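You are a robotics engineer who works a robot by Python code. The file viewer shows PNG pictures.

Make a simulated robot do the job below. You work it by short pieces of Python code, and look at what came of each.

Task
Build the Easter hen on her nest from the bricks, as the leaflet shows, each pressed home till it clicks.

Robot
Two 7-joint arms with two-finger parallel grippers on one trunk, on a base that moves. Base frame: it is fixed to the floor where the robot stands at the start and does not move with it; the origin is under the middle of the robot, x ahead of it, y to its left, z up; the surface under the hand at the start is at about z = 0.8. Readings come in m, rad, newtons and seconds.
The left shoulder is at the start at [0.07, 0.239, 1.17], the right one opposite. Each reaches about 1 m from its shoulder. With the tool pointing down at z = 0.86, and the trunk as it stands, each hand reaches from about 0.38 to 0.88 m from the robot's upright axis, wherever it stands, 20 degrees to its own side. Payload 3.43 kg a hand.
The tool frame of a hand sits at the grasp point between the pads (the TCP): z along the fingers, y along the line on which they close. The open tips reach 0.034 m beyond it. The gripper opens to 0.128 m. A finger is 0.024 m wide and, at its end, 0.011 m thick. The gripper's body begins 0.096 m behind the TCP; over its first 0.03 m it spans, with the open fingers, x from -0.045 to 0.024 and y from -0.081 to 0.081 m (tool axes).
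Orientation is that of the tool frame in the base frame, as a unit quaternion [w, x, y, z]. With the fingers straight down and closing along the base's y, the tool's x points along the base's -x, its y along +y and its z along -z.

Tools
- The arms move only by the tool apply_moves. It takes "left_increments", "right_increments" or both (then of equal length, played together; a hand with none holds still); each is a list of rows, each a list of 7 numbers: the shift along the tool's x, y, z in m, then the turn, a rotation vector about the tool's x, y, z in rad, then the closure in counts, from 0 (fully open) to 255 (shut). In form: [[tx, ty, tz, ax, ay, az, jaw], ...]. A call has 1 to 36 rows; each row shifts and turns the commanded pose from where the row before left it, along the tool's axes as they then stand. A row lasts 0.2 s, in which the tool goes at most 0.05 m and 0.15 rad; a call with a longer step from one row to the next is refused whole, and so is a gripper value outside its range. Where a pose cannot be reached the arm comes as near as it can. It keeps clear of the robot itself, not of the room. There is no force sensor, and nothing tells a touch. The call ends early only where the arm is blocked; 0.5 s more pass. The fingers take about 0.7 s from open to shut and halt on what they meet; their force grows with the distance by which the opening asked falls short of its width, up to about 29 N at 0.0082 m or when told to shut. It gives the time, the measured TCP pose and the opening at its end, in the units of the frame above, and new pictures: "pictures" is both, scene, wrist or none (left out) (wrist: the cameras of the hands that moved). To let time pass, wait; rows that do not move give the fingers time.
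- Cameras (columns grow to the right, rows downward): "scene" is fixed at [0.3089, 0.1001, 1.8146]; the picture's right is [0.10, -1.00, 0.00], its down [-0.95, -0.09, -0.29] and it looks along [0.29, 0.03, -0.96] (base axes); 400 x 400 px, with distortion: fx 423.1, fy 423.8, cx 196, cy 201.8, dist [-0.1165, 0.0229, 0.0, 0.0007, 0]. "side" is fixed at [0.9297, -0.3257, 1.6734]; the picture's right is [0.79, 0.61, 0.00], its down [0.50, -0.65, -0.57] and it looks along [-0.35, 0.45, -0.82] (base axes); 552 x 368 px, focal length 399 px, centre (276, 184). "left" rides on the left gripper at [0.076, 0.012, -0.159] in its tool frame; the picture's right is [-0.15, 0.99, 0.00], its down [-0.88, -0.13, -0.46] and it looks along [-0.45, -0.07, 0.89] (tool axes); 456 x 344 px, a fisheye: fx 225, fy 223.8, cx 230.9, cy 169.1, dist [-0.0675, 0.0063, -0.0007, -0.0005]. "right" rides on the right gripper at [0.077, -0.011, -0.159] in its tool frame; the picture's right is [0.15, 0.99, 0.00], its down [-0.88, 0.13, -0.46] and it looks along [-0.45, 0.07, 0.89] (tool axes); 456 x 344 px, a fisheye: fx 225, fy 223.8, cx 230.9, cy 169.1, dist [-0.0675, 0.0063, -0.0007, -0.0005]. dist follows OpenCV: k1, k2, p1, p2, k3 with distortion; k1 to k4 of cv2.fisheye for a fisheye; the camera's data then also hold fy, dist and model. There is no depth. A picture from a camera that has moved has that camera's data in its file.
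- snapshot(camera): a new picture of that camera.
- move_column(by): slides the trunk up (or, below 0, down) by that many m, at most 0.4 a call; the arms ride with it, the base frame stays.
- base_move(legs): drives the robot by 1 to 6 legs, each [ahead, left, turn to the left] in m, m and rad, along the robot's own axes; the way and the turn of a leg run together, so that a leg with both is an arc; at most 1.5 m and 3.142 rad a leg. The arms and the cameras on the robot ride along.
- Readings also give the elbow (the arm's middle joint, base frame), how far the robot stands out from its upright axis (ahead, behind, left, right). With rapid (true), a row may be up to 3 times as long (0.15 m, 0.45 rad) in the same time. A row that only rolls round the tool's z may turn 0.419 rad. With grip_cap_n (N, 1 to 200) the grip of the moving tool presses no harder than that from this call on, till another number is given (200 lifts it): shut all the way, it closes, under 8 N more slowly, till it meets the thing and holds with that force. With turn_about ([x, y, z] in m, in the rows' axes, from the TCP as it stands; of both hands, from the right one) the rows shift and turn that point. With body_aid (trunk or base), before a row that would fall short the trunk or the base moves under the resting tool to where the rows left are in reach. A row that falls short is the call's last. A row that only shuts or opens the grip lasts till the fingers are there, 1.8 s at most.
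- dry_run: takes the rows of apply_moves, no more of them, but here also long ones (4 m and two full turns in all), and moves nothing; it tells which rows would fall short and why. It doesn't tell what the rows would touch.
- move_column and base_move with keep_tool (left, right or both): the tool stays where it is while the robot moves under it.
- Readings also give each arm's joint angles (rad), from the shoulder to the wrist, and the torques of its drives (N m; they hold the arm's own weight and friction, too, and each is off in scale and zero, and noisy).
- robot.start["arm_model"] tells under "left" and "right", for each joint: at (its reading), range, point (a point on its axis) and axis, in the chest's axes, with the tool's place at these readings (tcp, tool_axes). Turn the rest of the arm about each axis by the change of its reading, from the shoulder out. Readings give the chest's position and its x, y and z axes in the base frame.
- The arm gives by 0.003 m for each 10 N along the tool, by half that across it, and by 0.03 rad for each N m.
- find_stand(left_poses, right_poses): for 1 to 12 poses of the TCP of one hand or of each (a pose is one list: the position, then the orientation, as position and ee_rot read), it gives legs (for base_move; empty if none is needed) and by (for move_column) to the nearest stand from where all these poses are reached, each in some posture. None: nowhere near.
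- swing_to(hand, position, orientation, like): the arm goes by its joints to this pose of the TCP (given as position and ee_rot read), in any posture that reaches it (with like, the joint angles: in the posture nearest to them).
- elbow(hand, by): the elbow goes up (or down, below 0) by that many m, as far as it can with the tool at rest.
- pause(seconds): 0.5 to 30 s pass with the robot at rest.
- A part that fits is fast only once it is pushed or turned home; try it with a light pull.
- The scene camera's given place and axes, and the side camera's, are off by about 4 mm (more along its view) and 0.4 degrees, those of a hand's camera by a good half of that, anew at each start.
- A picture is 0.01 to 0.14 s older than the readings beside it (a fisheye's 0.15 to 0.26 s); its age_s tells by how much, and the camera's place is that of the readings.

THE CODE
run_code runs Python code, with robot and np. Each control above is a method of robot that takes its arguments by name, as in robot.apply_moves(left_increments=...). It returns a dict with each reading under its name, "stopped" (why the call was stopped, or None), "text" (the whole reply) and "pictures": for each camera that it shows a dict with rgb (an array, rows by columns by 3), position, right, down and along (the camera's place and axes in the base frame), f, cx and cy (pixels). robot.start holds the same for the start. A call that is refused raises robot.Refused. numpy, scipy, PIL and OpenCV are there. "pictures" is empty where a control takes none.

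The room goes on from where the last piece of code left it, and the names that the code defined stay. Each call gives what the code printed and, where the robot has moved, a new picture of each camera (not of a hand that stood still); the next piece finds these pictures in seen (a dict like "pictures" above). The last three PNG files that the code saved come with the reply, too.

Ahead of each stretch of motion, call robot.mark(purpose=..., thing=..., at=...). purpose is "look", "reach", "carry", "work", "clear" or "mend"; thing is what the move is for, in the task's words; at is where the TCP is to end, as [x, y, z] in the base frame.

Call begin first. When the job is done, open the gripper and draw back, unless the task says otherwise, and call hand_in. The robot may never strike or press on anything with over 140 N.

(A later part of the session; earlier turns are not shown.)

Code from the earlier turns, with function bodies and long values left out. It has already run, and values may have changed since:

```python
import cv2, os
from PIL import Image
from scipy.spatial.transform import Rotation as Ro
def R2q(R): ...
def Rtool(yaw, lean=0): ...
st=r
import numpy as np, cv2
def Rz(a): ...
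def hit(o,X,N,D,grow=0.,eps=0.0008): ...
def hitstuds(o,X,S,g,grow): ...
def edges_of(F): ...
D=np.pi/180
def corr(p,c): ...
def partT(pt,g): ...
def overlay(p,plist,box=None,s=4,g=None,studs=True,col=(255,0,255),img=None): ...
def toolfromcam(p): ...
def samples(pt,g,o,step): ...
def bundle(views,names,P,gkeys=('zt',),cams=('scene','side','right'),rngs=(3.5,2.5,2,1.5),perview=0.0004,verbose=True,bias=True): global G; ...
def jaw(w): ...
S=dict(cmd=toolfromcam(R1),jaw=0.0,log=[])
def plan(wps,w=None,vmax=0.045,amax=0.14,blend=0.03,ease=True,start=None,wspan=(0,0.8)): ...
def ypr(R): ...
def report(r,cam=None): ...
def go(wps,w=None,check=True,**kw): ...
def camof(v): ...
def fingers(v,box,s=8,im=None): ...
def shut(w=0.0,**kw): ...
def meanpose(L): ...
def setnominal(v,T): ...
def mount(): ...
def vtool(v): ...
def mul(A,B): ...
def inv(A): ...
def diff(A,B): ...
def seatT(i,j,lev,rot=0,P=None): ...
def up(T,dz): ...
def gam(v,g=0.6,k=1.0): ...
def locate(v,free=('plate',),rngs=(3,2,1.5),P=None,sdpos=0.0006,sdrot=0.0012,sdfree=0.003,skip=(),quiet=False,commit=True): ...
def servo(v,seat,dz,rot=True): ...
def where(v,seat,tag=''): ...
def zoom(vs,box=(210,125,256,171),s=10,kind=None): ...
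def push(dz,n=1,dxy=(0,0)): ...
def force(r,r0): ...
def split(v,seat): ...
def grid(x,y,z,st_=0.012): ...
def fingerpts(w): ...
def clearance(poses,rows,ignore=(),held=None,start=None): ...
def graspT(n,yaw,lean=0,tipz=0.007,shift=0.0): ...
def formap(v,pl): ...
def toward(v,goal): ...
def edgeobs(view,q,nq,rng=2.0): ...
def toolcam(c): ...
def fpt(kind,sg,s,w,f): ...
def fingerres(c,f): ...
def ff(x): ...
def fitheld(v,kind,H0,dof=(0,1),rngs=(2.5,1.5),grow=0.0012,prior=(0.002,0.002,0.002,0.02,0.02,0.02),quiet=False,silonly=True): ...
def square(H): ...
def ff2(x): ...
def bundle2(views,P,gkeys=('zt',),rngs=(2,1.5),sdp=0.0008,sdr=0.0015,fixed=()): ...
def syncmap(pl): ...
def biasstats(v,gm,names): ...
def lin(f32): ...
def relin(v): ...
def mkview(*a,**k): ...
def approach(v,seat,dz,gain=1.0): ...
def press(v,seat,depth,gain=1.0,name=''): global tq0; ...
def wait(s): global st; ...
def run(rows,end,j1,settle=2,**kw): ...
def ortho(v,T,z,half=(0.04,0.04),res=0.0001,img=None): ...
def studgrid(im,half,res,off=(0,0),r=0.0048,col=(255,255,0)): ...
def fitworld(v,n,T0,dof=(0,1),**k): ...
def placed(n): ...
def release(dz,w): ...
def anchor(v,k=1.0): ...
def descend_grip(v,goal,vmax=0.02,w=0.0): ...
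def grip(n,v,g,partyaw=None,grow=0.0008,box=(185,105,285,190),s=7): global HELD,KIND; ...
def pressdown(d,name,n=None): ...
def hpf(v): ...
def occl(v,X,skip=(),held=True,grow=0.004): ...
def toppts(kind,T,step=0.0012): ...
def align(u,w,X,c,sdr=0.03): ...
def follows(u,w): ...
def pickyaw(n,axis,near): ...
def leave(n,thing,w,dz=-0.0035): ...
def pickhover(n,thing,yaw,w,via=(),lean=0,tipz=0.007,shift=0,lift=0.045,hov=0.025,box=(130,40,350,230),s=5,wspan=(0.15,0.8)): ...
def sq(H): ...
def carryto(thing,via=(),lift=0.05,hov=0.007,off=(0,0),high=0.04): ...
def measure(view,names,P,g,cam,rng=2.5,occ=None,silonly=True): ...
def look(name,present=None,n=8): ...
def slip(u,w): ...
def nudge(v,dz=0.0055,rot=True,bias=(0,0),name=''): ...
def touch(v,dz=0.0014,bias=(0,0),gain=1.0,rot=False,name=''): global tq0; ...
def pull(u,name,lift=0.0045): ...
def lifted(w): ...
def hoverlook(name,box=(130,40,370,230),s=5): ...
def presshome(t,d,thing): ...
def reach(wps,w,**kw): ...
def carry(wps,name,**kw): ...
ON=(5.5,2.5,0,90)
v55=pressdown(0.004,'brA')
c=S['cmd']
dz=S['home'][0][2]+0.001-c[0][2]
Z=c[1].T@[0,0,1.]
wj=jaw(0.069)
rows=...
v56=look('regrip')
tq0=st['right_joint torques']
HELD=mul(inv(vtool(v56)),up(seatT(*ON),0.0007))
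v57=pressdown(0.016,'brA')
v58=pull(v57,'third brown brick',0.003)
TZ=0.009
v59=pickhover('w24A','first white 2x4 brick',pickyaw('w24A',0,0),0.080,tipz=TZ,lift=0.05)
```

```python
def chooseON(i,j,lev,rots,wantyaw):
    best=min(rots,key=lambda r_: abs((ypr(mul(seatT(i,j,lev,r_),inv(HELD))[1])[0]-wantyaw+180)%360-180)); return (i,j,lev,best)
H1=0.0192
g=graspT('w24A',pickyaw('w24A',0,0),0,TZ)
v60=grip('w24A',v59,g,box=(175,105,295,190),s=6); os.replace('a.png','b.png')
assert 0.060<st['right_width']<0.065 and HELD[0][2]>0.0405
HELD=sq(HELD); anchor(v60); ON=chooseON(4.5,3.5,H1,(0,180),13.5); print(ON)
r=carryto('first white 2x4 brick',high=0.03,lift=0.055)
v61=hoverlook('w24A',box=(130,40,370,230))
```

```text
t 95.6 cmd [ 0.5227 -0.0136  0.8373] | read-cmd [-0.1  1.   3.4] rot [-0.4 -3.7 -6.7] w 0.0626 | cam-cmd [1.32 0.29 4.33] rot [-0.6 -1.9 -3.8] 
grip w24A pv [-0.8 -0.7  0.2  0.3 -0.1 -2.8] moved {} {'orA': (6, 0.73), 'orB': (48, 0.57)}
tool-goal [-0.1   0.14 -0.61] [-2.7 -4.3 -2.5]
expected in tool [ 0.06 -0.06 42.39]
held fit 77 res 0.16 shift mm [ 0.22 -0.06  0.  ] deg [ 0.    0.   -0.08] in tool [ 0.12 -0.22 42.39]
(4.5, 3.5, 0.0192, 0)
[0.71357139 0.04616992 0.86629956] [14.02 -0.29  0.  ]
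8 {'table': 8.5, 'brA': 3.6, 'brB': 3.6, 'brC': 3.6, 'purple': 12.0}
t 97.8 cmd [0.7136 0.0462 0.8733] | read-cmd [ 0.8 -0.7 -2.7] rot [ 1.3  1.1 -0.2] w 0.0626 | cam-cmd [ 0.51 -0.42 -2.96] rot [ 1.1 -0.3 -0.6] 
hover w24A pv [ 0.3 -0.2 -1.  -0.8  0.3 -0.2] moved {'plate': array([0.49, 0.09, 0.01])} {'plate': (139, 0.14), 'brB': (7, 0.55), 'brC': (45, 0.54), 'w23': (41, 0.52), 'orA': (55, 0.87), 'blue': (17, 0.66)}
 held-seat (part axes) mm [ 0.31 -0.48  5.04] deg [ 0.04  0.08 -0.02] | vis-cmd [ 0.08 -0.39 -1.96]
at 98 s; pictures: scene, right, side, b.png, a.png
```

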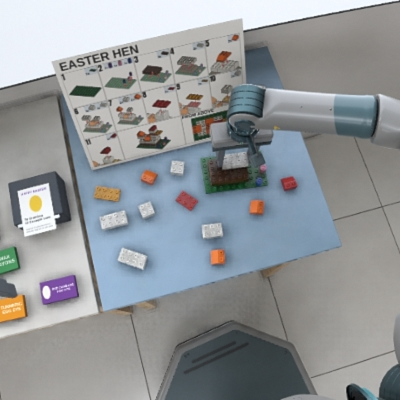

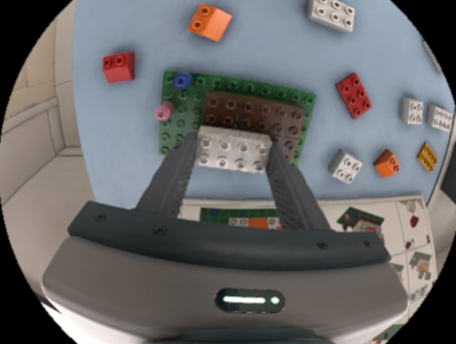

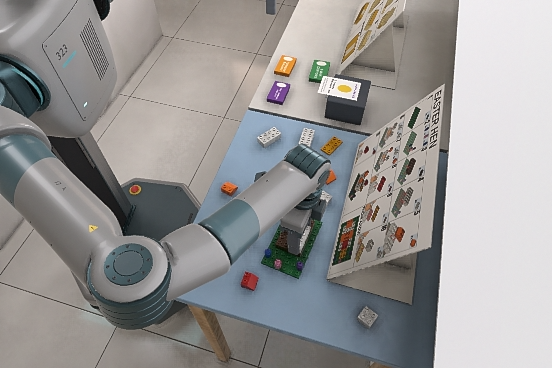

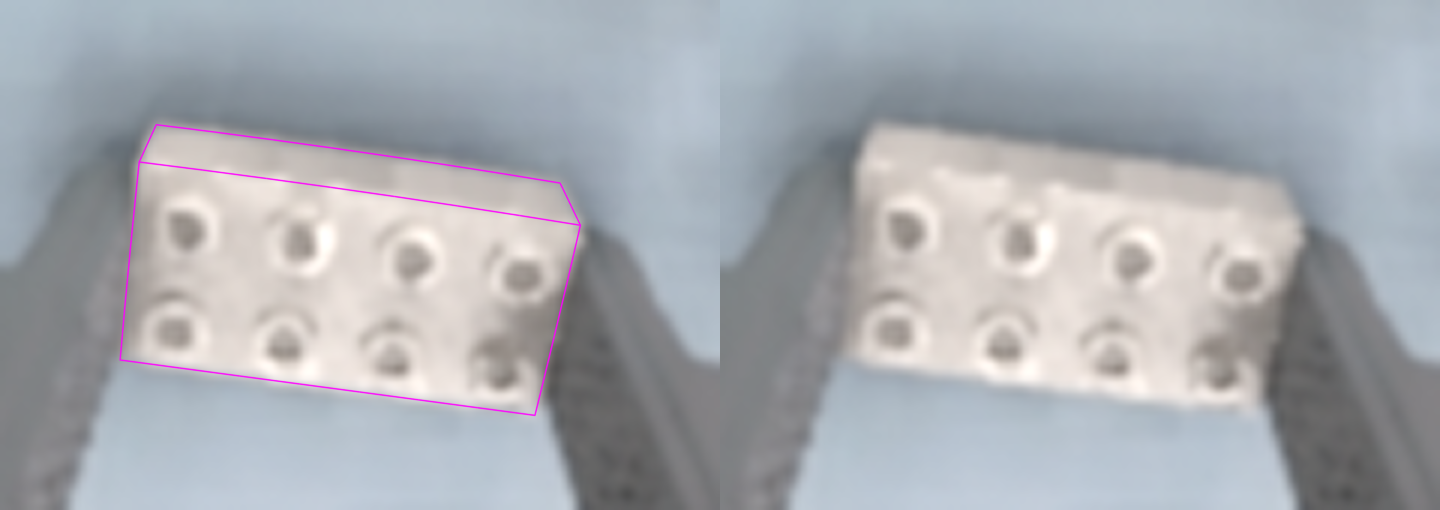

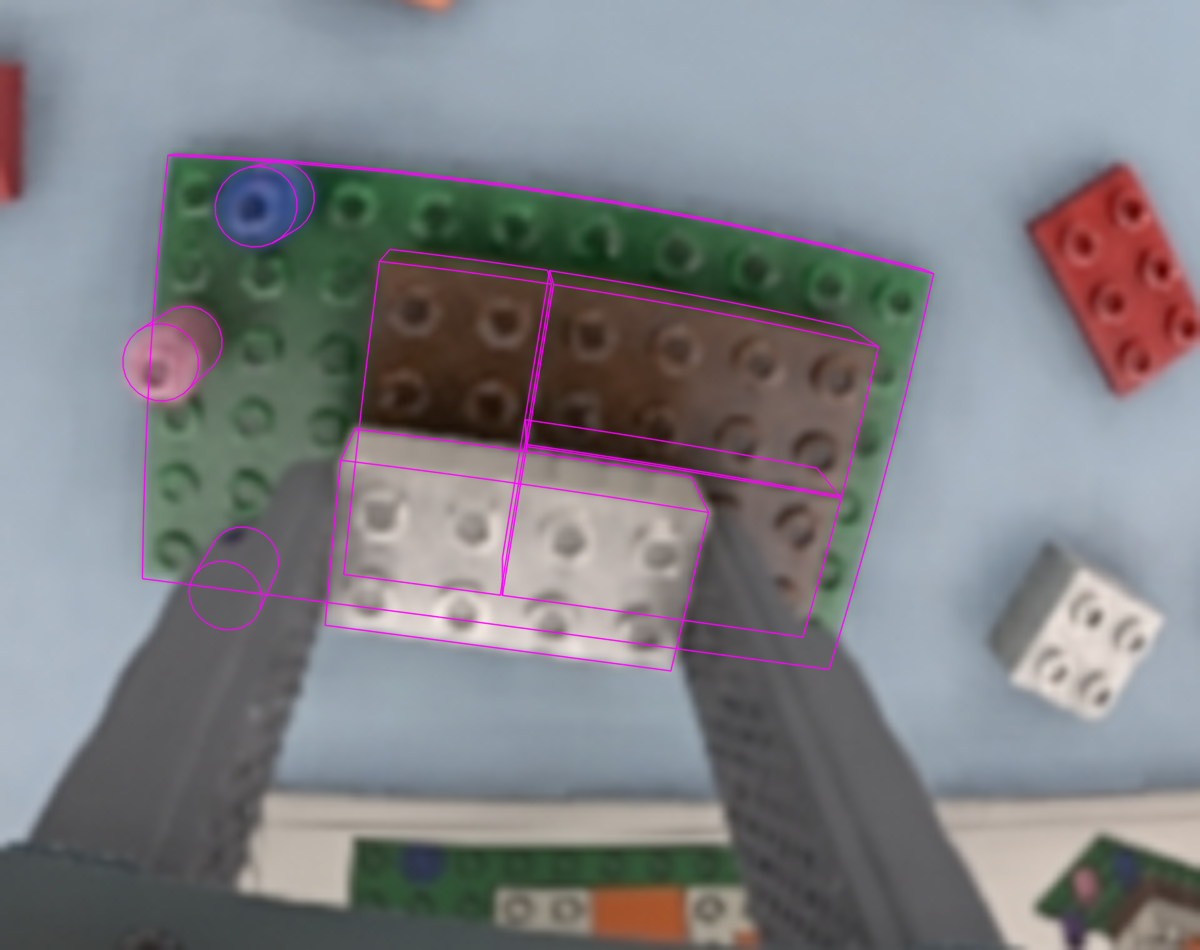

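```python
robot.mark(purpose='work',thing='press the first white 2x4 brick home',at=[float(a) for a in mul(seatT(*ON),inv(HELD))[0]])
v62=touch(v61,gain=0.8)
if np.hypot(*v62['e'][:2])<0.0007: v63,v64=presshome(v62,0.017,'first white 2x4 brick')
```

```text
t 98.9 cmd [0.7139 0.0465 0.8697] | read-cmd [0.3 0.4 0.1] rot [ 1.3  1.1 -0.2] w 0.0626 | cam-cmd [ 1.58 -1.56 -1.07] rot [ 1.4  0.5 -1.4] 
touch  pv [ 0.5 -0.6  0.3 -0.2 -0.1 -0.6] moved {'plate': array([-0.01, -0.14, -0.02])} {'plate': (140, 0.15), 'orA': (53, 0.94), 'blue': (17, 0.56)}
 held-seat (part axes) mm [-0.1   0.26  2.42] deg [-0.02  0.07 -0.01] | vis-cmd [ 0.42 -0.26 -0.94]
force [0.2 1.9 1.2]
t 100.2 cmd [0.7139 0.0465 0.8527] | read-cmd [ 0.7  0.9 13. ] rot [-0.7  0.9 -0.2] w 0.0626 | cam-cmd [ 0.93 -0.31 13.28] rot [-1.  -1.1 -0.9] 
pressed first white 2x4 brick pv [-0.1 -0.8  0.4 -0.5 -0.6 -0.5] moved {'plate': array([0.13, 0.18, 0.04])} {'plate': (140, 0.12), 'brB': (6, 0.47), 'brC': (42, 0.65), 'w23': (42, 0.47), 'orA': (50, 0.46), 'pink': (35, 0.59)}
 held-seat (part axes) mm [-0.05  0.27 -1.16] deg [ 0.03 -0.09 -0.05] | vis-cmd [ 0.51 -0.02 12.47]
pressed first white 2x4 brick vs table [-0.06  0.28 -1.24] vs model [-0.23 -0.2  -0.41]
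force [-2.9 -5.5 26.7]
  model moved in the picture by mm [-0.04 -0.01  3.6 ] mrad [-0.4  2.5 -0.1] 6162
  table moved in the picture by mm [-0.18 -0.05  3.81] mrad [ 0.9  1.1 -0.2] 7184
t 101.6 cmd [0.7139 0.0465 0.8706] | read-cmd [ 2.1 -0.7 -1.6] rot [-0.7  0.9 -0.2] w 0.0626 | cam-cmd [ 1.5  -0.25 -1.35] rot [ 0.8 -0.5  0.1] 
force [ 0.8 -0.1 -1.4]
  model moved in the picture by mm [-0.01  0.02 -0.  ] mrad [ 0.1 -0.1  0. ] 6136
  table moved in the picture by mm [-0.19  0.09 -4.53] mrad [ 0.3 -1.1  0.3] 6998
at 102 s; pictures: scene, side
```

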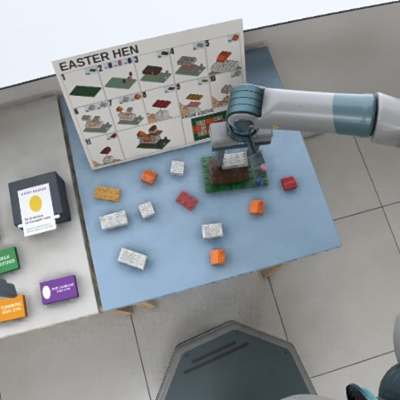

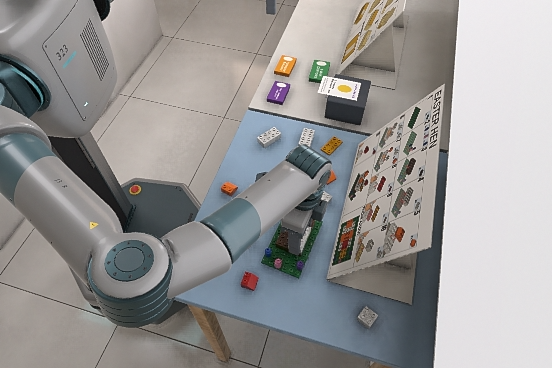

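```python
def held_ok(w): return w is not None and abs(w['o']['model'][2])<0.0006 and ('table' not in w['o'] or w['o']['table'][2]<-0.001)
assert held_ok(v64)
leave('w24A','first white 2x4 brick',0.076,dz=-lifted(v64)-0.001)
g=graspT('w24B',pickyaw('w24B',0,10),0,TZ)
v65=pickhover('w24B','second white 2x4 brick',pickyaw('w24B',0,10),0.080,tipz=TZ,lift=0.04,via=[((0.60,0.19,0.905),Rtool(18))])
```

```text
t 102.3 cmd [0.7139 0.0465 0.8651] | read-cmd [1.5 0.5 0.7] rot [-0.7  0.9 -0.2] w 0.0765 | cam-cmd [2.69 0.44 0.41] rot [ 0.2  0.2 -0.1] 
10 {'brA': 11.9, 'brB': 11.9, 'brC': 11.9, 'w24A': 4.6, 'w24B': 11.4, 'purple': 11.9}
t 104.8 cmd [0.5383 0.3248 0.8663] | read-cmd [ 2.1 -1.1 -1.6] rot [-1.6 -2.3 -1.1] w 0.0805 | cam-cmd [ 2.19 -0.82 -2.13] rot [-1.2 -4.8 -4.5] 
hover w24B pv [-0.3 -0.1 -2.5  0.3  1.1 -0.9] moved {'w24B': array([ 0.45, -0.27, -0.93]), 'plate': array([0.28, 0.06, 0.25])} {'plate': (65, 0.12), 'brB': (12, 0.48), 'brC': (42, 0.58), 'w24B': (104, 0.22), 'orB': (7, 0.64)}
vis-cmd [ 1.06 -1.68  0.29] [-1.1 -3.  -1.6]
at 105 s; pictures: scene, right, side, a.png
```

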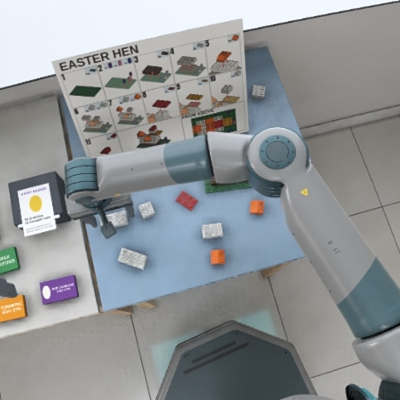

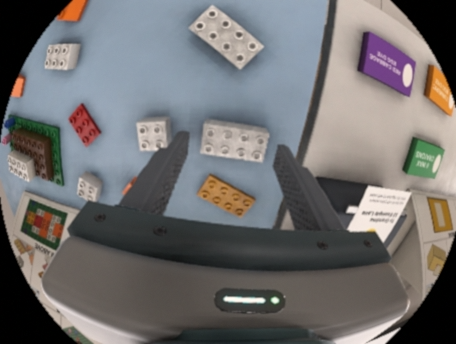

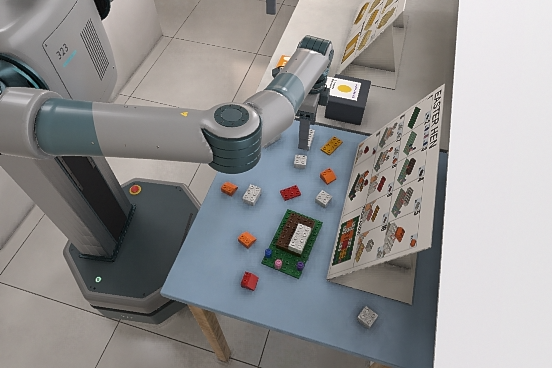

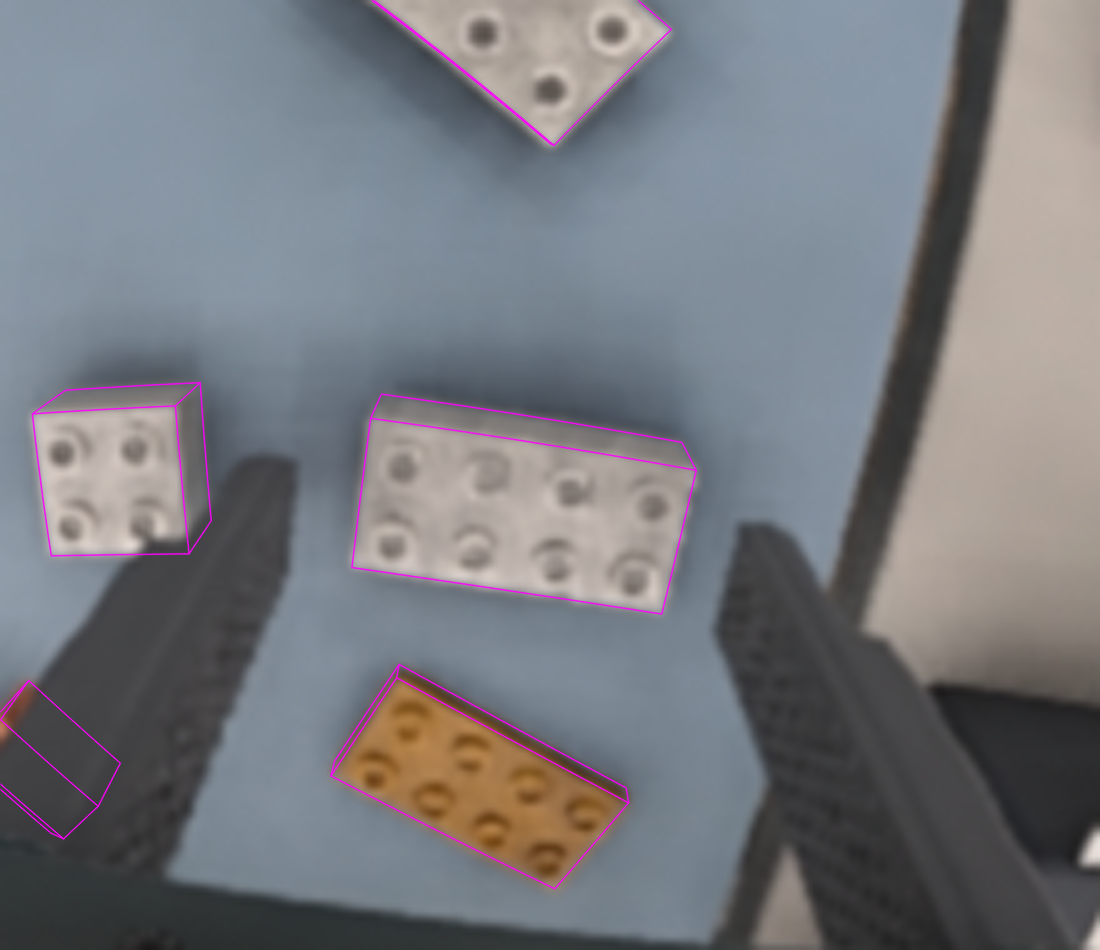

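```python
locate.__defaults__=(('plate',),(3,2,1.5),None,0.0013,0.0018,0.003,(),False,True)
locate(v65,free=('w24B','plate'))
def descend_grip(v,goal,vmax=0.02,w=0.0,**kw):
    rows,_,_,ps=plan([goal],None,start=vtool(v),vmax=0.01); c=clearance(ps,rows,start=vtool(v)); print('descent',{k:float(e[0]) for k,e in c.items()})
    if min([e for n,(e,k) in c.items() if n!='table']+[9])<2: raise RuntimeError('clearance')
    t=toward(v,goal); d=t[0]-S['cmd'][0]
    rows,end,j1,ps=plan([(t[0]-[0,0,d[2]*0.5],t[1]),t],None,vmax=vmax,blend=0,ease=False)
    rows+= [[0,0,0,0,0,0,S['jaw']],[0,0,0,0,0,0,jaw(w)]]
    return run(rows,end,jaw(w),settle=1,**kw)
g=graspT('w24B',pickyaw('w24B',0,10),0,TZ)
v66=grip('w24B',v65,g,box=(175,105,295,190),s=6); os.replace('a.png','b.png')
assert 0.060<st['right_width']<0.065 and HELD[0][2]>0.0405
HELD=sq(HELD); anchor(v66); ON=chooseON(4.5,1.5,H1,(0,180),13.5); print(ON)
r=carryto('second white 2x4 brick',high=0.04,lift=0.055,off=(0,-0.005),hov=0.008)
v67=hoverlook('w24B',box=(130,40,370,230))
```

```text
hover w24B pv [-0.6 -0.1 -3.  -0.3  3.  -0.7] moved {'w24B': array([-0.01,  0.1 ,  0.08]), 'plate': array([0.04, 0.09, 0.  ])} {'plate': (65, 0.11), 'brB': (12, 0.47), 'brC': (42, 0.56), 'w24B': (104, 0.19), 'orB': (7, 0.62)}
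descent {'table': 9.0, 'w24B': 6.9, 'w22B': 12.4}
t 107.5 cmd [0.5377 0.3264 0.8405] | read-cmd [ 2.8  1.5 -2.2] rot [-0.8 -4.9  0.8] w 0.0627 | cam-cmd [ 3.09  0.58 -2.21] rot [-1.9 -2.6 -0.8] 
grip w24B pv [-1.1 -2.2 -1.8 -0.3  3.7 -0.7] moved {} {'brB': (14, 0.6), 'brC': (32, 0.7), 'w24A': (23, 0.58)}
tool-goal [-0.19  1.03 -2.34] [ 0.6 -0.   3.2]
expected in tool [ 0.2  -1.05 40.66]
held fit 78 res 0.16 shift mm [0.08 0.05 0.  ] deg [0.   0.   0.01] in tool [ 0.15 -0.08 40.66]
(4.5, 1.5, 0.0192, 0)
[0.68370047 0.03867856 0.86457134] [ 1.43e+01 -1.00e-02  0.00e+00]
11 {'table': 8.0, 'brA': 4.6, 'brB': 5.4, 'brC': 4.6, 'w24A': 5.4, 'blue': 11.3}
t 110.2 cmd [0.6789 0.0374 0.8726] | read-cmd [ 0.5 -0.7  0.5] rot [-0.3  2.2 -2.9] w 0.0627 | cam-cmd [ 0.75 -0.58  0.69] rot [ 1.3  2.7 -0.4] 
hover w24B pv [ 0.   0.1 -1.2 -0.2 -0.3  0.1] moved {'plate': array([ 0.  , -0.04, -0.25])} {'plate': (112, 0.12), 'blue': (40, 0.53)}
 held-seat (part axes) mm [ 0.91 -4.99  9.74] deg [-0.11  0.05  0.14] | vis-cmd [ 0.3  -0.85  1.74]
at 110 s; pictures: scene, right, side, b.png, a.png
```

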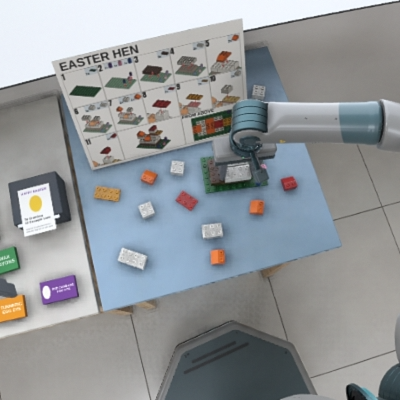

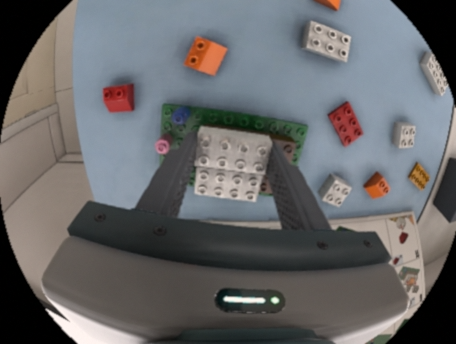

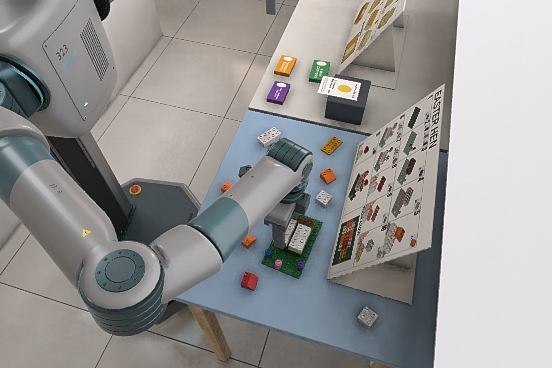

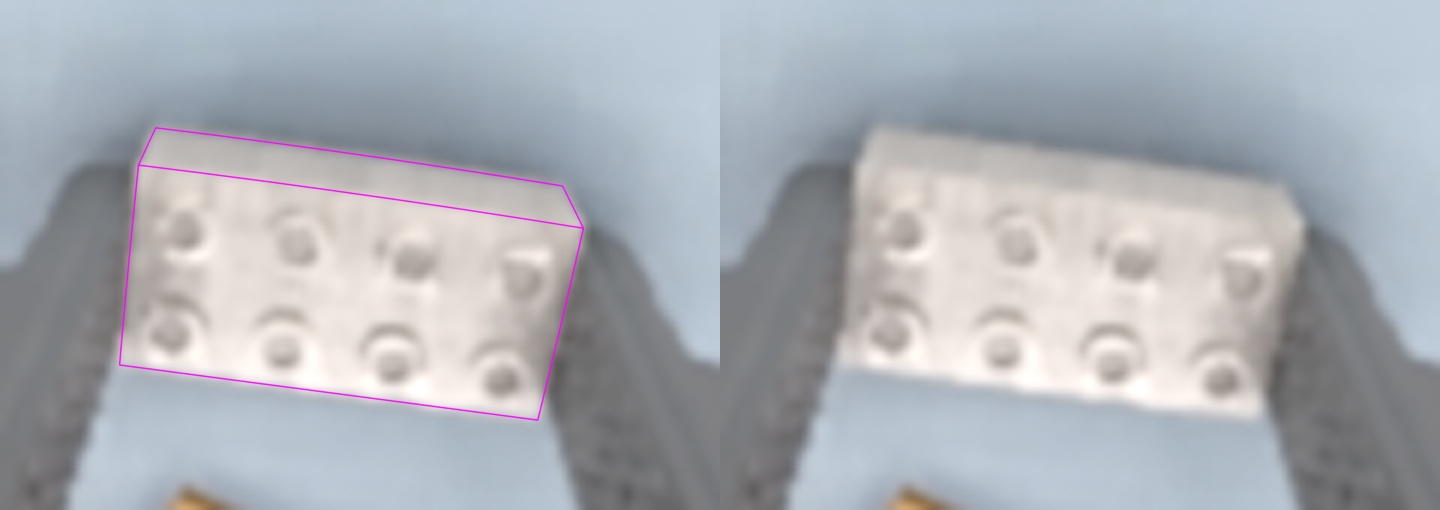

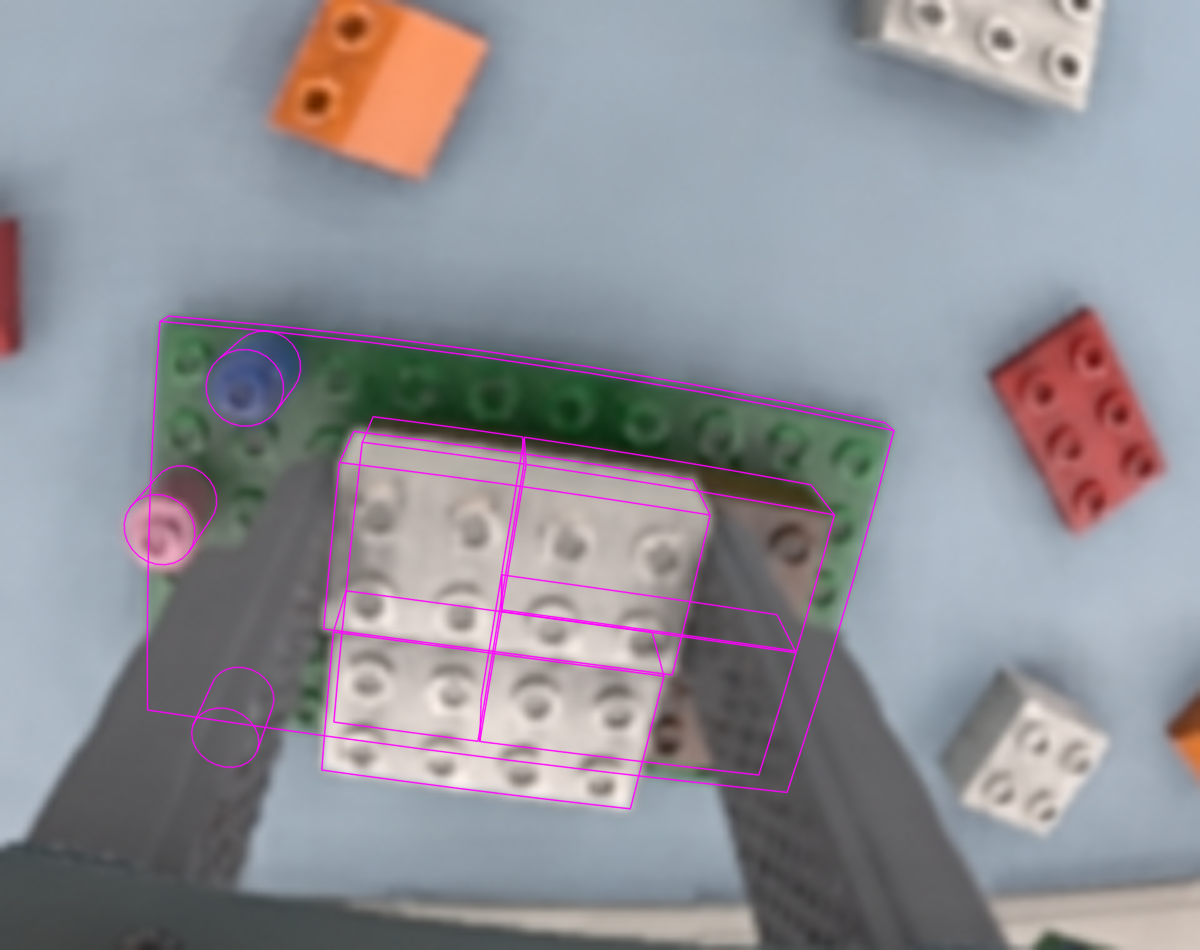

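```python
def presshome(t,d,thing,full=0.0031):
    u=pressdown(d,thing); o=follows(t,u); u['travel']=o['model'][2]
    if u['e'][2]<0.0005 and u['travel']>full: return u,pull(u,thing,0.003)
    return u,None
def seatit(v,thing,d,nudge_first=True,full=0.0031,tol=0.0007):
    robot.mark(purpose='work',thing='press the %s home'%thing,at=[float(a) for a in mul(seatT(*ON),inv(HELD))[0]])
    L={'hover':v}
    if np.hypot(*v['e'][:2])>0.0013 or abs(v['r'][2])>0.6*D: v=L['near']=nudge(v,dz=0.006)
    if np.hypot(*v['e'][:2])>0.0016: return L
    v=L['touch']=touch(v,gain=0.8)
    if np.hypot(*v['e'][:2])>tol: return L
    L['pressed'],L['pull']=presshome(v,d,thing,full); return L
L=seatit(v67,'second white 2x4 brick',0.018)
```

```text
t 111.1 cmd [0.6834 0.0396 0.8688] | read-cmd [-0.9  0.3  1.5] rot [ 0.8 -1.6  3.5] w 0.0627 | cam-cmd [-0.5   0.78 -0.93] rot [ 2.  -2.6  2.1] 
near  pv [-0.5 -0.2  0.2 -0.6 -1.2  1.2] moved {'plate': array([ 0.01, -0.01, -0.02])} {'plate': (113, 0.13), 'blue': (39, 0.54), 'pink': (23, 0.51)}
 held-seat (part axes) mm [-0.88 -0.26  4.34] deg [ 0.29 -0.03  0.19] | vis-cmd [-0.37 -0.1   0.08]
t 112.4 cmd [0.6838 0.0389 0.8659] | read-cmd [0.1 0.9 2. ] rot [ 3.  -3.4  3.5] w 0.0627 | cam-cmd [ 0.57 -0.57  2.82] rot [ 2.5 -5.1  1.2] 
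touch  pv [ 0.3 -1.3  0.4 -0.2 -1.5  1. ] moved {'plate': array([-0.75,  0.03,  0.36])} {'plate': (114, 0.13), 'blue': (38, 0.69), 'pink': (24, 0.6)}
 held-seat (part axes) mm [-0.03  0.57  2.8 ] deg [ 0.41 -0.   -0.2 ] | vis-cmd [-0.52 -0.19  1.48]
force [0.8 0.2 3.1]
t 113.6 cmd [0.6838 0.0389 0.8479] | read-cmd [ 0.   0.8 16.2] rot [ 1.  -3.6  1.5] w 0.0627 | cam-cmd [ 1.83 -0.69 16.65] rot [ 0.9 -3.5  0.5] 
pressed second white 2x4 brick pv [ 0.5 -1.6  0.1 -0.1 -0.9 -0. ] moved {'plate': array([-0.06, -0.01, -0.02])} {'plate': (113, 0.16), 'brB': (2, 0.8), 'blue': (39, 0.66), 'pink': (24, 0.68)}
 held-seat (part axes) mm [ 0.03  0.63 -1.05] deg [ 0.33 -0.09 -0.18] | vis-cmd [-0.48 -0.15 15.62]
pressed second white 2x4 brick vs table [ 0.04  0.63 -1.18] vs model [ 0.03  0.33 -0.72]
force [-3.  -5.8 32.8]
  model moved in the picture by mm [-0.05 -0.01  3.81] mrad [ 1.4 -0.2  0.4] 4022
  table moved in the picture by mm [-0.04 -0.04  3.84] mrad [ 2.4 -2.4 -0.2] 7707
t 114.8 cmd [0.6838 0.0389 0.8664] | read-cmd [-0.5  0.1  1.9] rot [ 1.  -3.6  3.5] w 0.0627 | cam-cmd [0.87 0.06 2.69] rot [ 3.4 -2.3  2.6] 
force [-0.3  0.6 -0.5]
  model moved in the picture by mm [ 0.03  0.02 -0.07] mrad [-0.8  0.  -0.5] 3908
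  table moved in the picture by mm [-0.38  0.04 -3.13] mrad [-1.2  0.2 -0.8] 7707
at 115 s; pictures: scene, right, side
```

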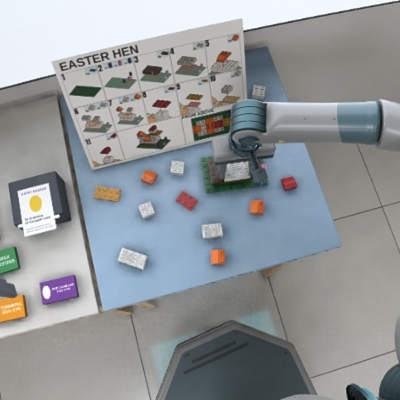

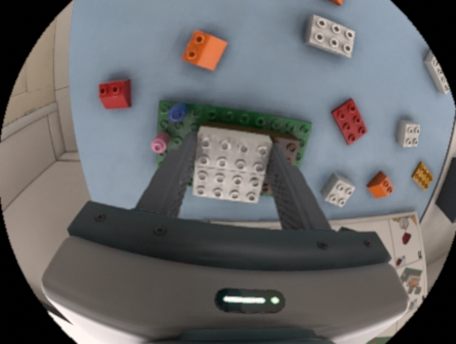

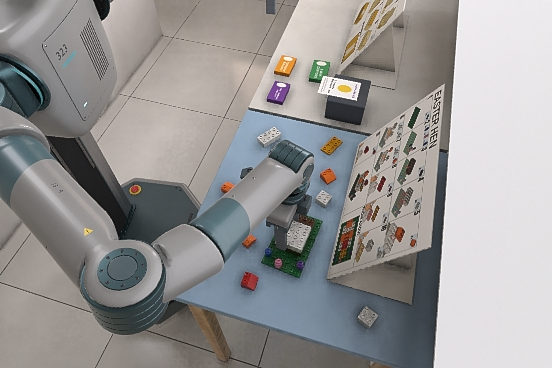

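```python
assert held_ok(L['pull'])
TZ=0.010
leave('w24B','second white 2x4 brick',0.076,dz=-lifted(L['pull'])-0.001)
vh=pickhover('w24C','third white 2x4 brick',pickyaw('w24C',0,-10),0.080,tipz=TZ,lift=0.04,via=[((0.56,0.15,0.905),Rtool(0))])
```

```text
t 115.7 cmd [0.6838 0.0389 0.8624] | read-cmd [ 1.4 -1.3  2.3] rot [ 1.  -3.6  3.5] w 0.0760 | cam-cmd [ 0.94 -0.77  1.95] rot [ 2.5 -2.7  2.7] 
10 {'brA': 9.1, 'brB': 9.1, 'brC': 9.1, 'w24A': 5.0, 'w24B': 4.9, 'w24C': 12.4, 'blue': 9.1}
t 118.4 cmd [0.4504 0.2647 0.8673] | read-cmd [-1.3  1.7  1.6] rot [ 1.8 -2.2  2. ] w 0.0797 | cam-cmd [-1.21 -0.22  1.16] rot [-0.8 -2.1  1.8] 
hover w24C pv [-0.2 -0.6 -2.1  0.6 -0.1  0.8] moved {'w24C': array([-1.3 ,  0.59, -0.91]), 'plate': array([0., 0., 0.])} {'w24C': (104, 0.16)}
vis-cmd [-2.84  0.62  2.9 ] [ 0.8 -1.6  1.2]
at 118 s; pictures: scene, right, side, a.png
```

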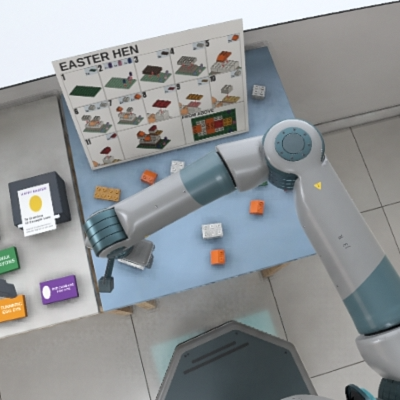

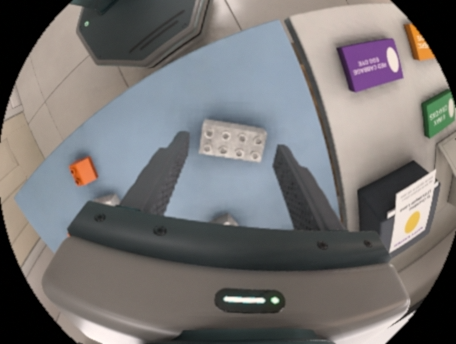

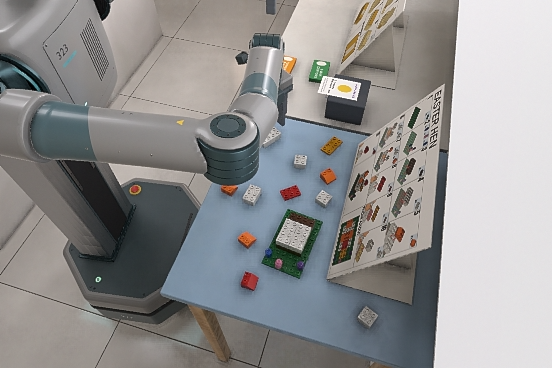

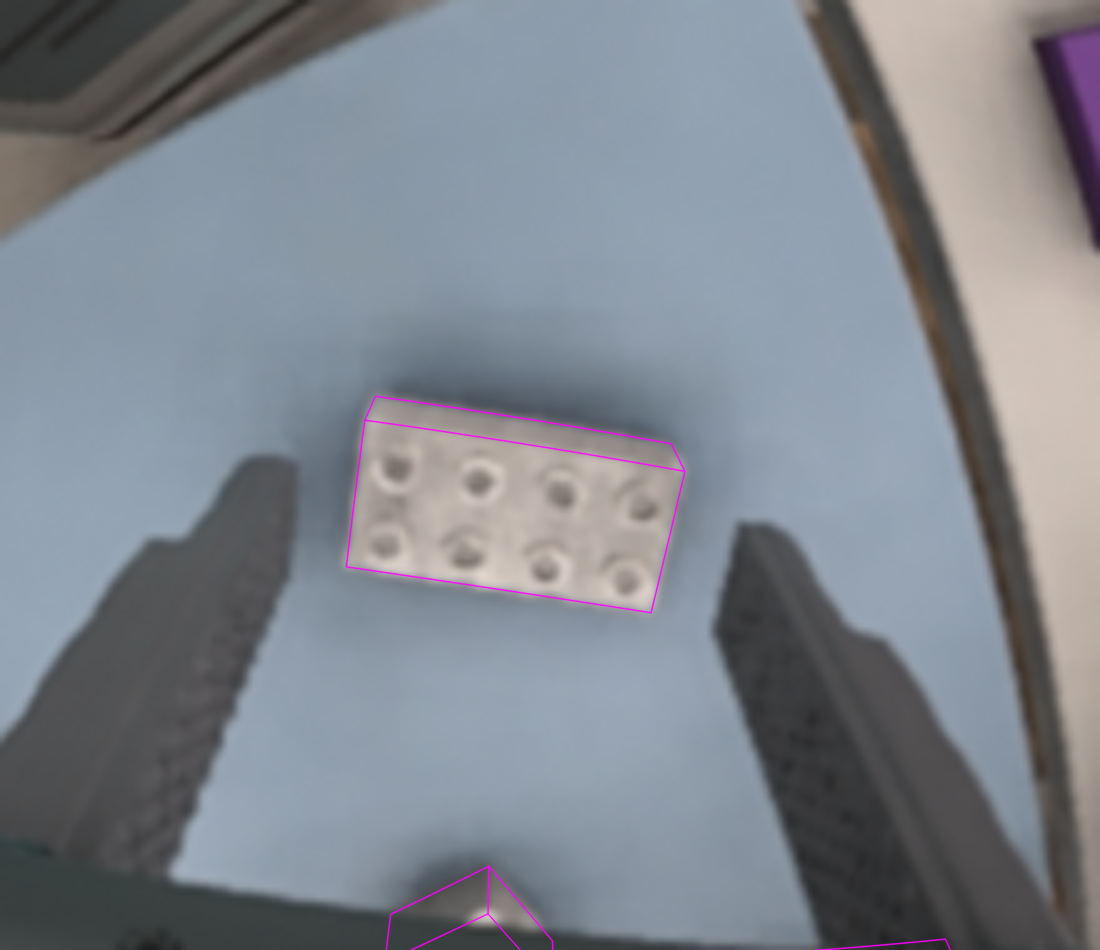

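```python
locate.__defaults__=(('plate',),(3,2,1.5),None,0.0009,0.0015,0.003,(),False,True)
locate(vh,free=('w24C',))
g=graspT('w24C',pickyaw('w24C',0,-10),0,TZ)
vg=grip('w24C',vh,g,box=(175,105,295,190),s=6); os.replace('a.png','b.png')
assert 0.060<st['right_width']<0.065
HELD=sq(HELD); anchor(vg); ON=chooseON(1.5,2.5,H1,(90,270),-76.5); print(ON)
r=carryto('third white 2x4 brick',high=0.04,lift=0.055,off=(-0.005,0),hov=0.008)
vh=hoverlook('w24C',box=(130,40,370,230))
```

```text
hover w24C pv [-0.3 -0.5 -1.6  0.6 -0.3  0.7] moved {'w24C': array([ 0.2 , -0.17, -0.06])} {'w24C': (104, 0.17)}
descent {'table': 10.0, 'w24C': 7.9}
t 120.2 cmd [0.4518 0.2647 0.8398] | read-cmd [-0.3  1.2  1.2] rot [-3.4 -1.1  4.1] w 0.0625 | cam-cmd [0.55 1.34 1.53] rot [-2.8 -2.6  3.4] 
grip w24C pv [ 0.1 -0.5  0.   0.3  0.1  0.3] moved {} {}
tool-goal [ 2.17  0.96 -1.45] [-3.5 -0.   2.4]
expected in tool [ 1.94 -1.27 42.55]
held fit 78 res 0.12 shift mm [0.03 2.1  0.  ] deg [0.   0.   0.05] in tool [-1.600e-01 -3.000e-02  4.255e+01]
(1.5, 2.5, 0.0192, 270)
[0.68660846 0.08907627 0.86646049] [-7.562e+01 -4.000e-02  0.000e+00]
11 {'leaflet': 59.2, 'table': 8.6, 'brB': 4.6, 'brC': 4.6, 'w24A': 5.4, 'w24B': 5.4}
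t 123.1 cmd [0.6854 0.0939 0.8745] | read-cmd [ 0.4 -3.1 -0.7] rot [-2.9 -4.6 -2.8] w 0.0625 | cam-cmd [-1.03 -4.85 -0.38] rot [-1.2 -4.4 -2.4] 
hover w24C pv [ 0.5 -0.2 -0.4  0.1  1.3 -1.3] moved {'plate': array([ 0.53,  0.66, -0.28])} {'plate': (79, 0.15), 'brC': (8, 0.63), 'w24B': (24, 0.54)}
 held-seat (part axes) mm [ 1.33 -1.03  7.77] deg [0.17 0.25 0.23] | vis-cmd [ 0.24 -3.38 -0.24]
at 123 s; pictures: scene, right, side, b.png, a.png
```

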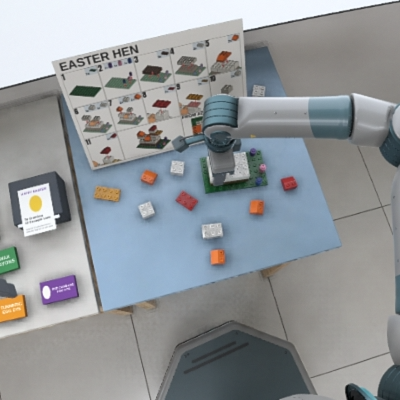

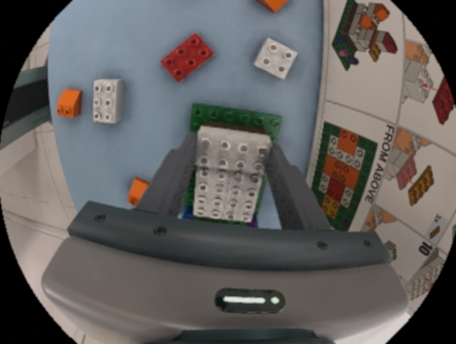

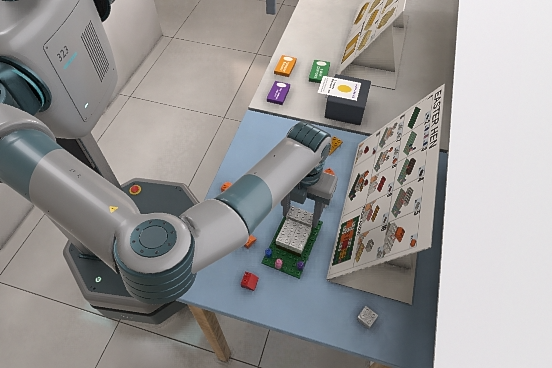

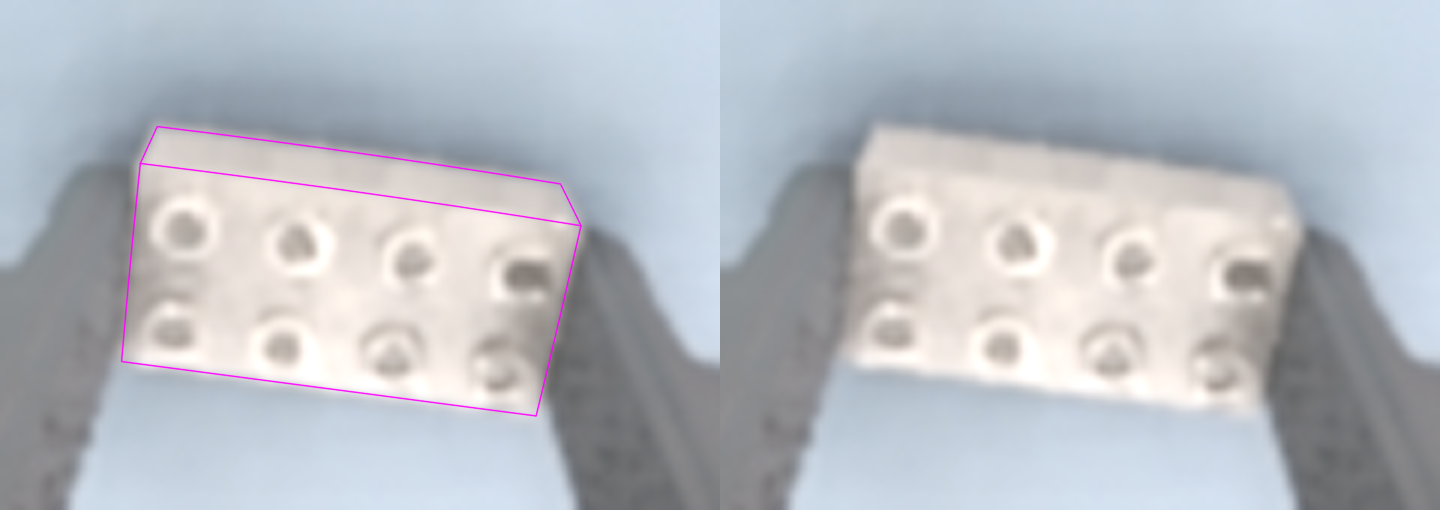

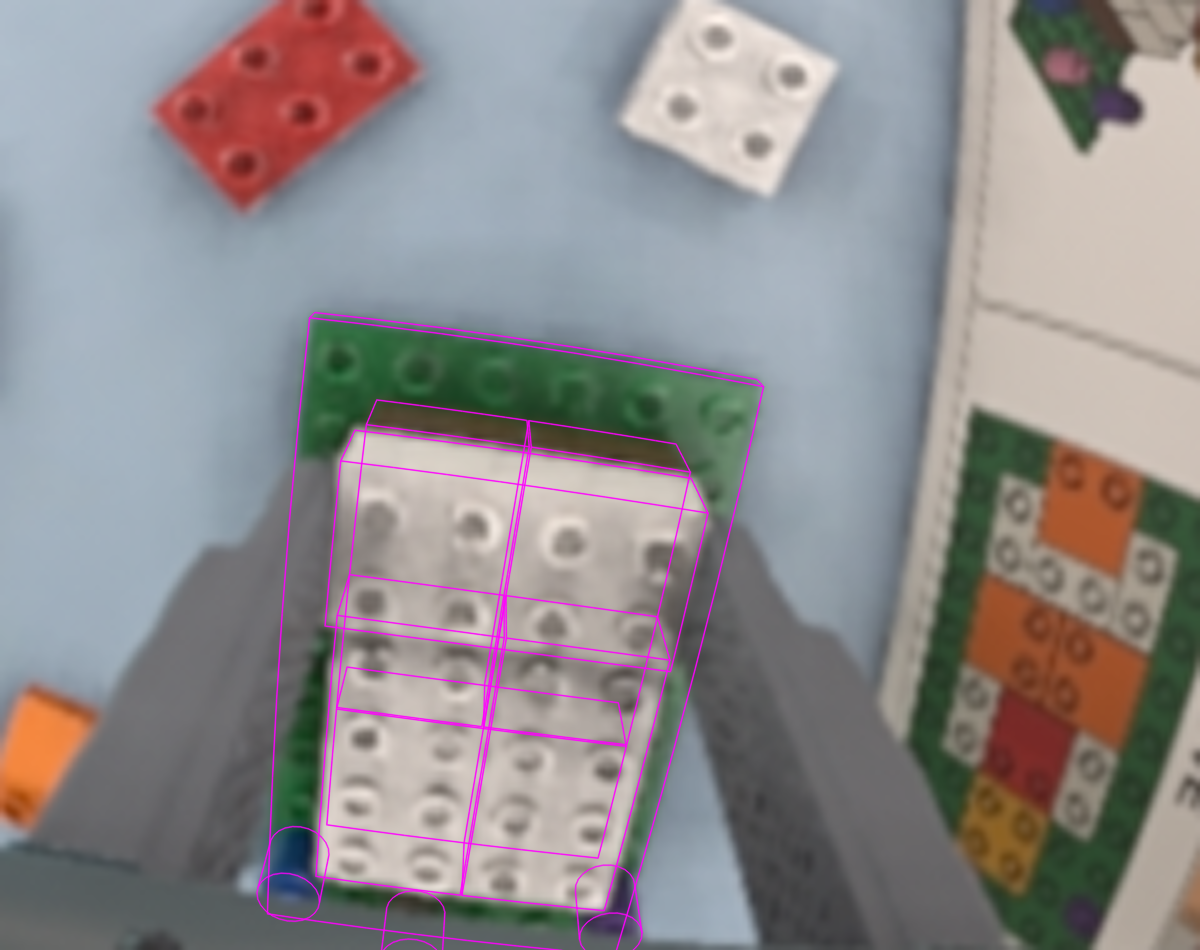

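```python
anchor(vh,0.8)
L=seatit(vh,'third white 2x4 brick',0.018)
```

```text
t 123.9 cmd [0.6873 0.0905 0.8725] | read-cmd [-0.5  0.  -0.7] rot [ 3.1  1.1 -3. ] w 0.0625 | cam-cmd [0.3  0.32 0.85] rot [ 1.7 -0.9 -3.3] 
near  pv [-0.1  0.3  0.7 -0.4  0.2 -2.1] moved {'plate': array([-0.1 , -0.04,  0.01])} {'plate': (78, 0.14), 'brC': (8, 0.64), 'w24B': (15, 0.68), 'orA': (3, 0.51)}
 held-seat (part axes) mm [-0.03 -0.42  5.64] deg [-0.23 -0.21 -0.04] | vis-cmd [ 0.07 -0.43 -0.4 ]
t 125.0 cmd [0.6874 0.0901 0.8683] | read-cmd [-0.8  0.4  2.1] rot [ 1.  -4.8 -4.2] w 0.0625 | cam-cmd [-0.8   1.51  0.76] rot [ 0.4 -3.5 -5.3] 
touch  pv [ 0.2  0.1  0.3 -0.4 -0.8  0.3] moved {'plate': array([0.17, 0.15, 0.14])} {'plate': (76, 0.13), 'brC': (3, 0.54), 'w24B': (16, 0.71)}
 held-seat (part axes) mm [ 0.29 -1.12  3.02] deg [-0.08  0.02 -0.41] | vis-cmd [-0.61  0.69  1.22]
force [1.7 1.1 3.8]
at 125 s; pictures: scene, right, side
```

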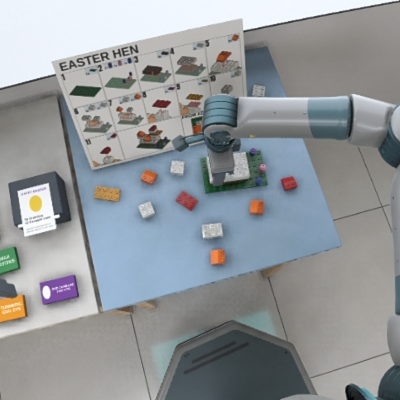

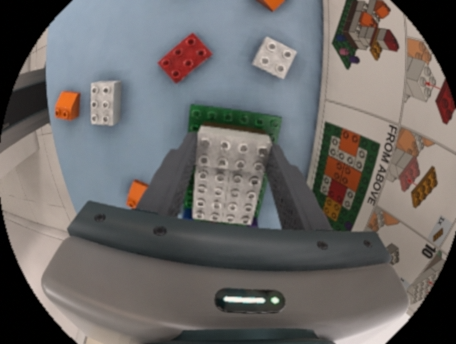

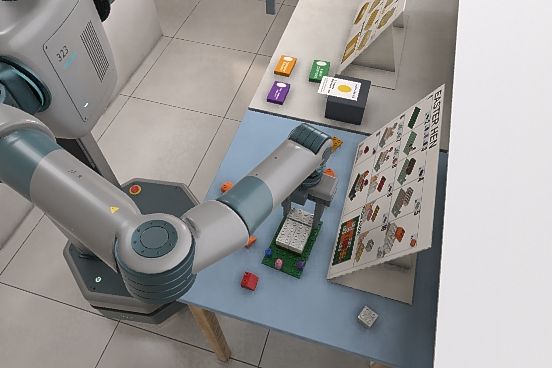

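```python
def slide(v,gain=1.0,extra=(0,0),dyaw=True):
    seat=seatT(*ON); d=seat[1]@np.array([-v['e'][0]*gain+extra[0],-v['e'][1]*gain+extra[1],0]); c=S['cmd']
    R=Rz(-v['r'][2]*0.6)@c[1] if dyaw else c[1]
    r=run([[*map(float,c[1].T@d),*map(float,Ro.from_matrix(c[1].T@R).as_rotvec()),S['jaw']]],(c[0]+d,R),S['jaw'],settle=3)
    S['home']=(S['home'][0]+d,R); u=look('slid'); locate(u); u['e'],u['r']=where(u,seatT(*ON)); print('force',force(r,tq0)); return u
vs=slide(L['touch'])
if np.hypot(*vs['e'][:2])<0.0007:
    L['pressed'],L['pull']=presshome(L['touch'],0.018,'third white 2x4 brick')
```

```text
t 125.9 cmd [0.6879 0.0891 0.8683] | read-cmd [-1.2  1.3  2.1] rot [-0.6 -3.6 -2.9] w 0.0625 | cam-cmd [-0.74  2.19  2.07] rot [-1.2 -3.2 -1.8] 
slid pv [-0.1 -0.3  1.  -0.1  0.3 -1.1] moved {'plate': array([-0.16, -0.1 , -0.16])} {'plate': (78, 0.18), 'brC': (1, 0.53), 'w24B': (16, 0.63)}
 held-seat (part axes) mm [ 0.16 -0.94  2.84] deg [-0.02 -0.03  0.23] | vis-cmd [-1.    1.55  1.04]
force [-0.9  2.1  4.2]
at 126 s; pictures: scene, side
```

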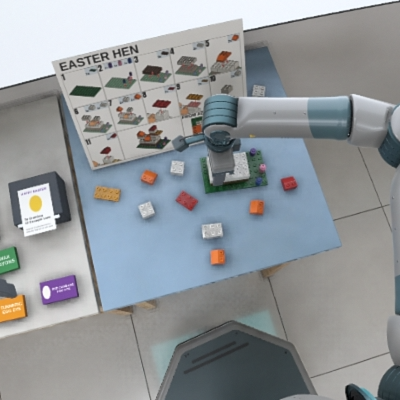

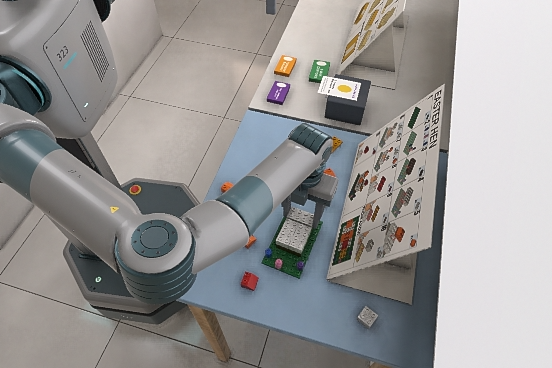

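```python
vs=slide(vs)
if np.hypot(*vs['e'][:2])<0.0007:
    L['pressed'],L['pull']=presshome(L['touch'],0.018,'third white 2x4 brick')
```

```text
t 126.8 cmd [0.6883 0.0882 0.8683] | read-cmd [-1.3  2.   2.1] rot [-1.8 -5.2 -0.5] w 0.0625 | cam-cmd [-0.82  2.89  2.01] rot [-0.4 -3.   1.1] 
slid pv [-0.2 -0.4  0.8 -0.1  0.3 -1.1] moved {'plate': array([ 0.13, -0.01,  0.09])} {'plate': (79, 0.15), 'w24B': (15, 0.72)}
 held-seat (part axes) mm [ 0.05 -0.8   3.02] deg [0.   0.01 0.16] | vis-cmd [-1.22  2.29  1.22]
force [-1.4  1.5  5.1]
at 127 s; pictures: scene, side
```

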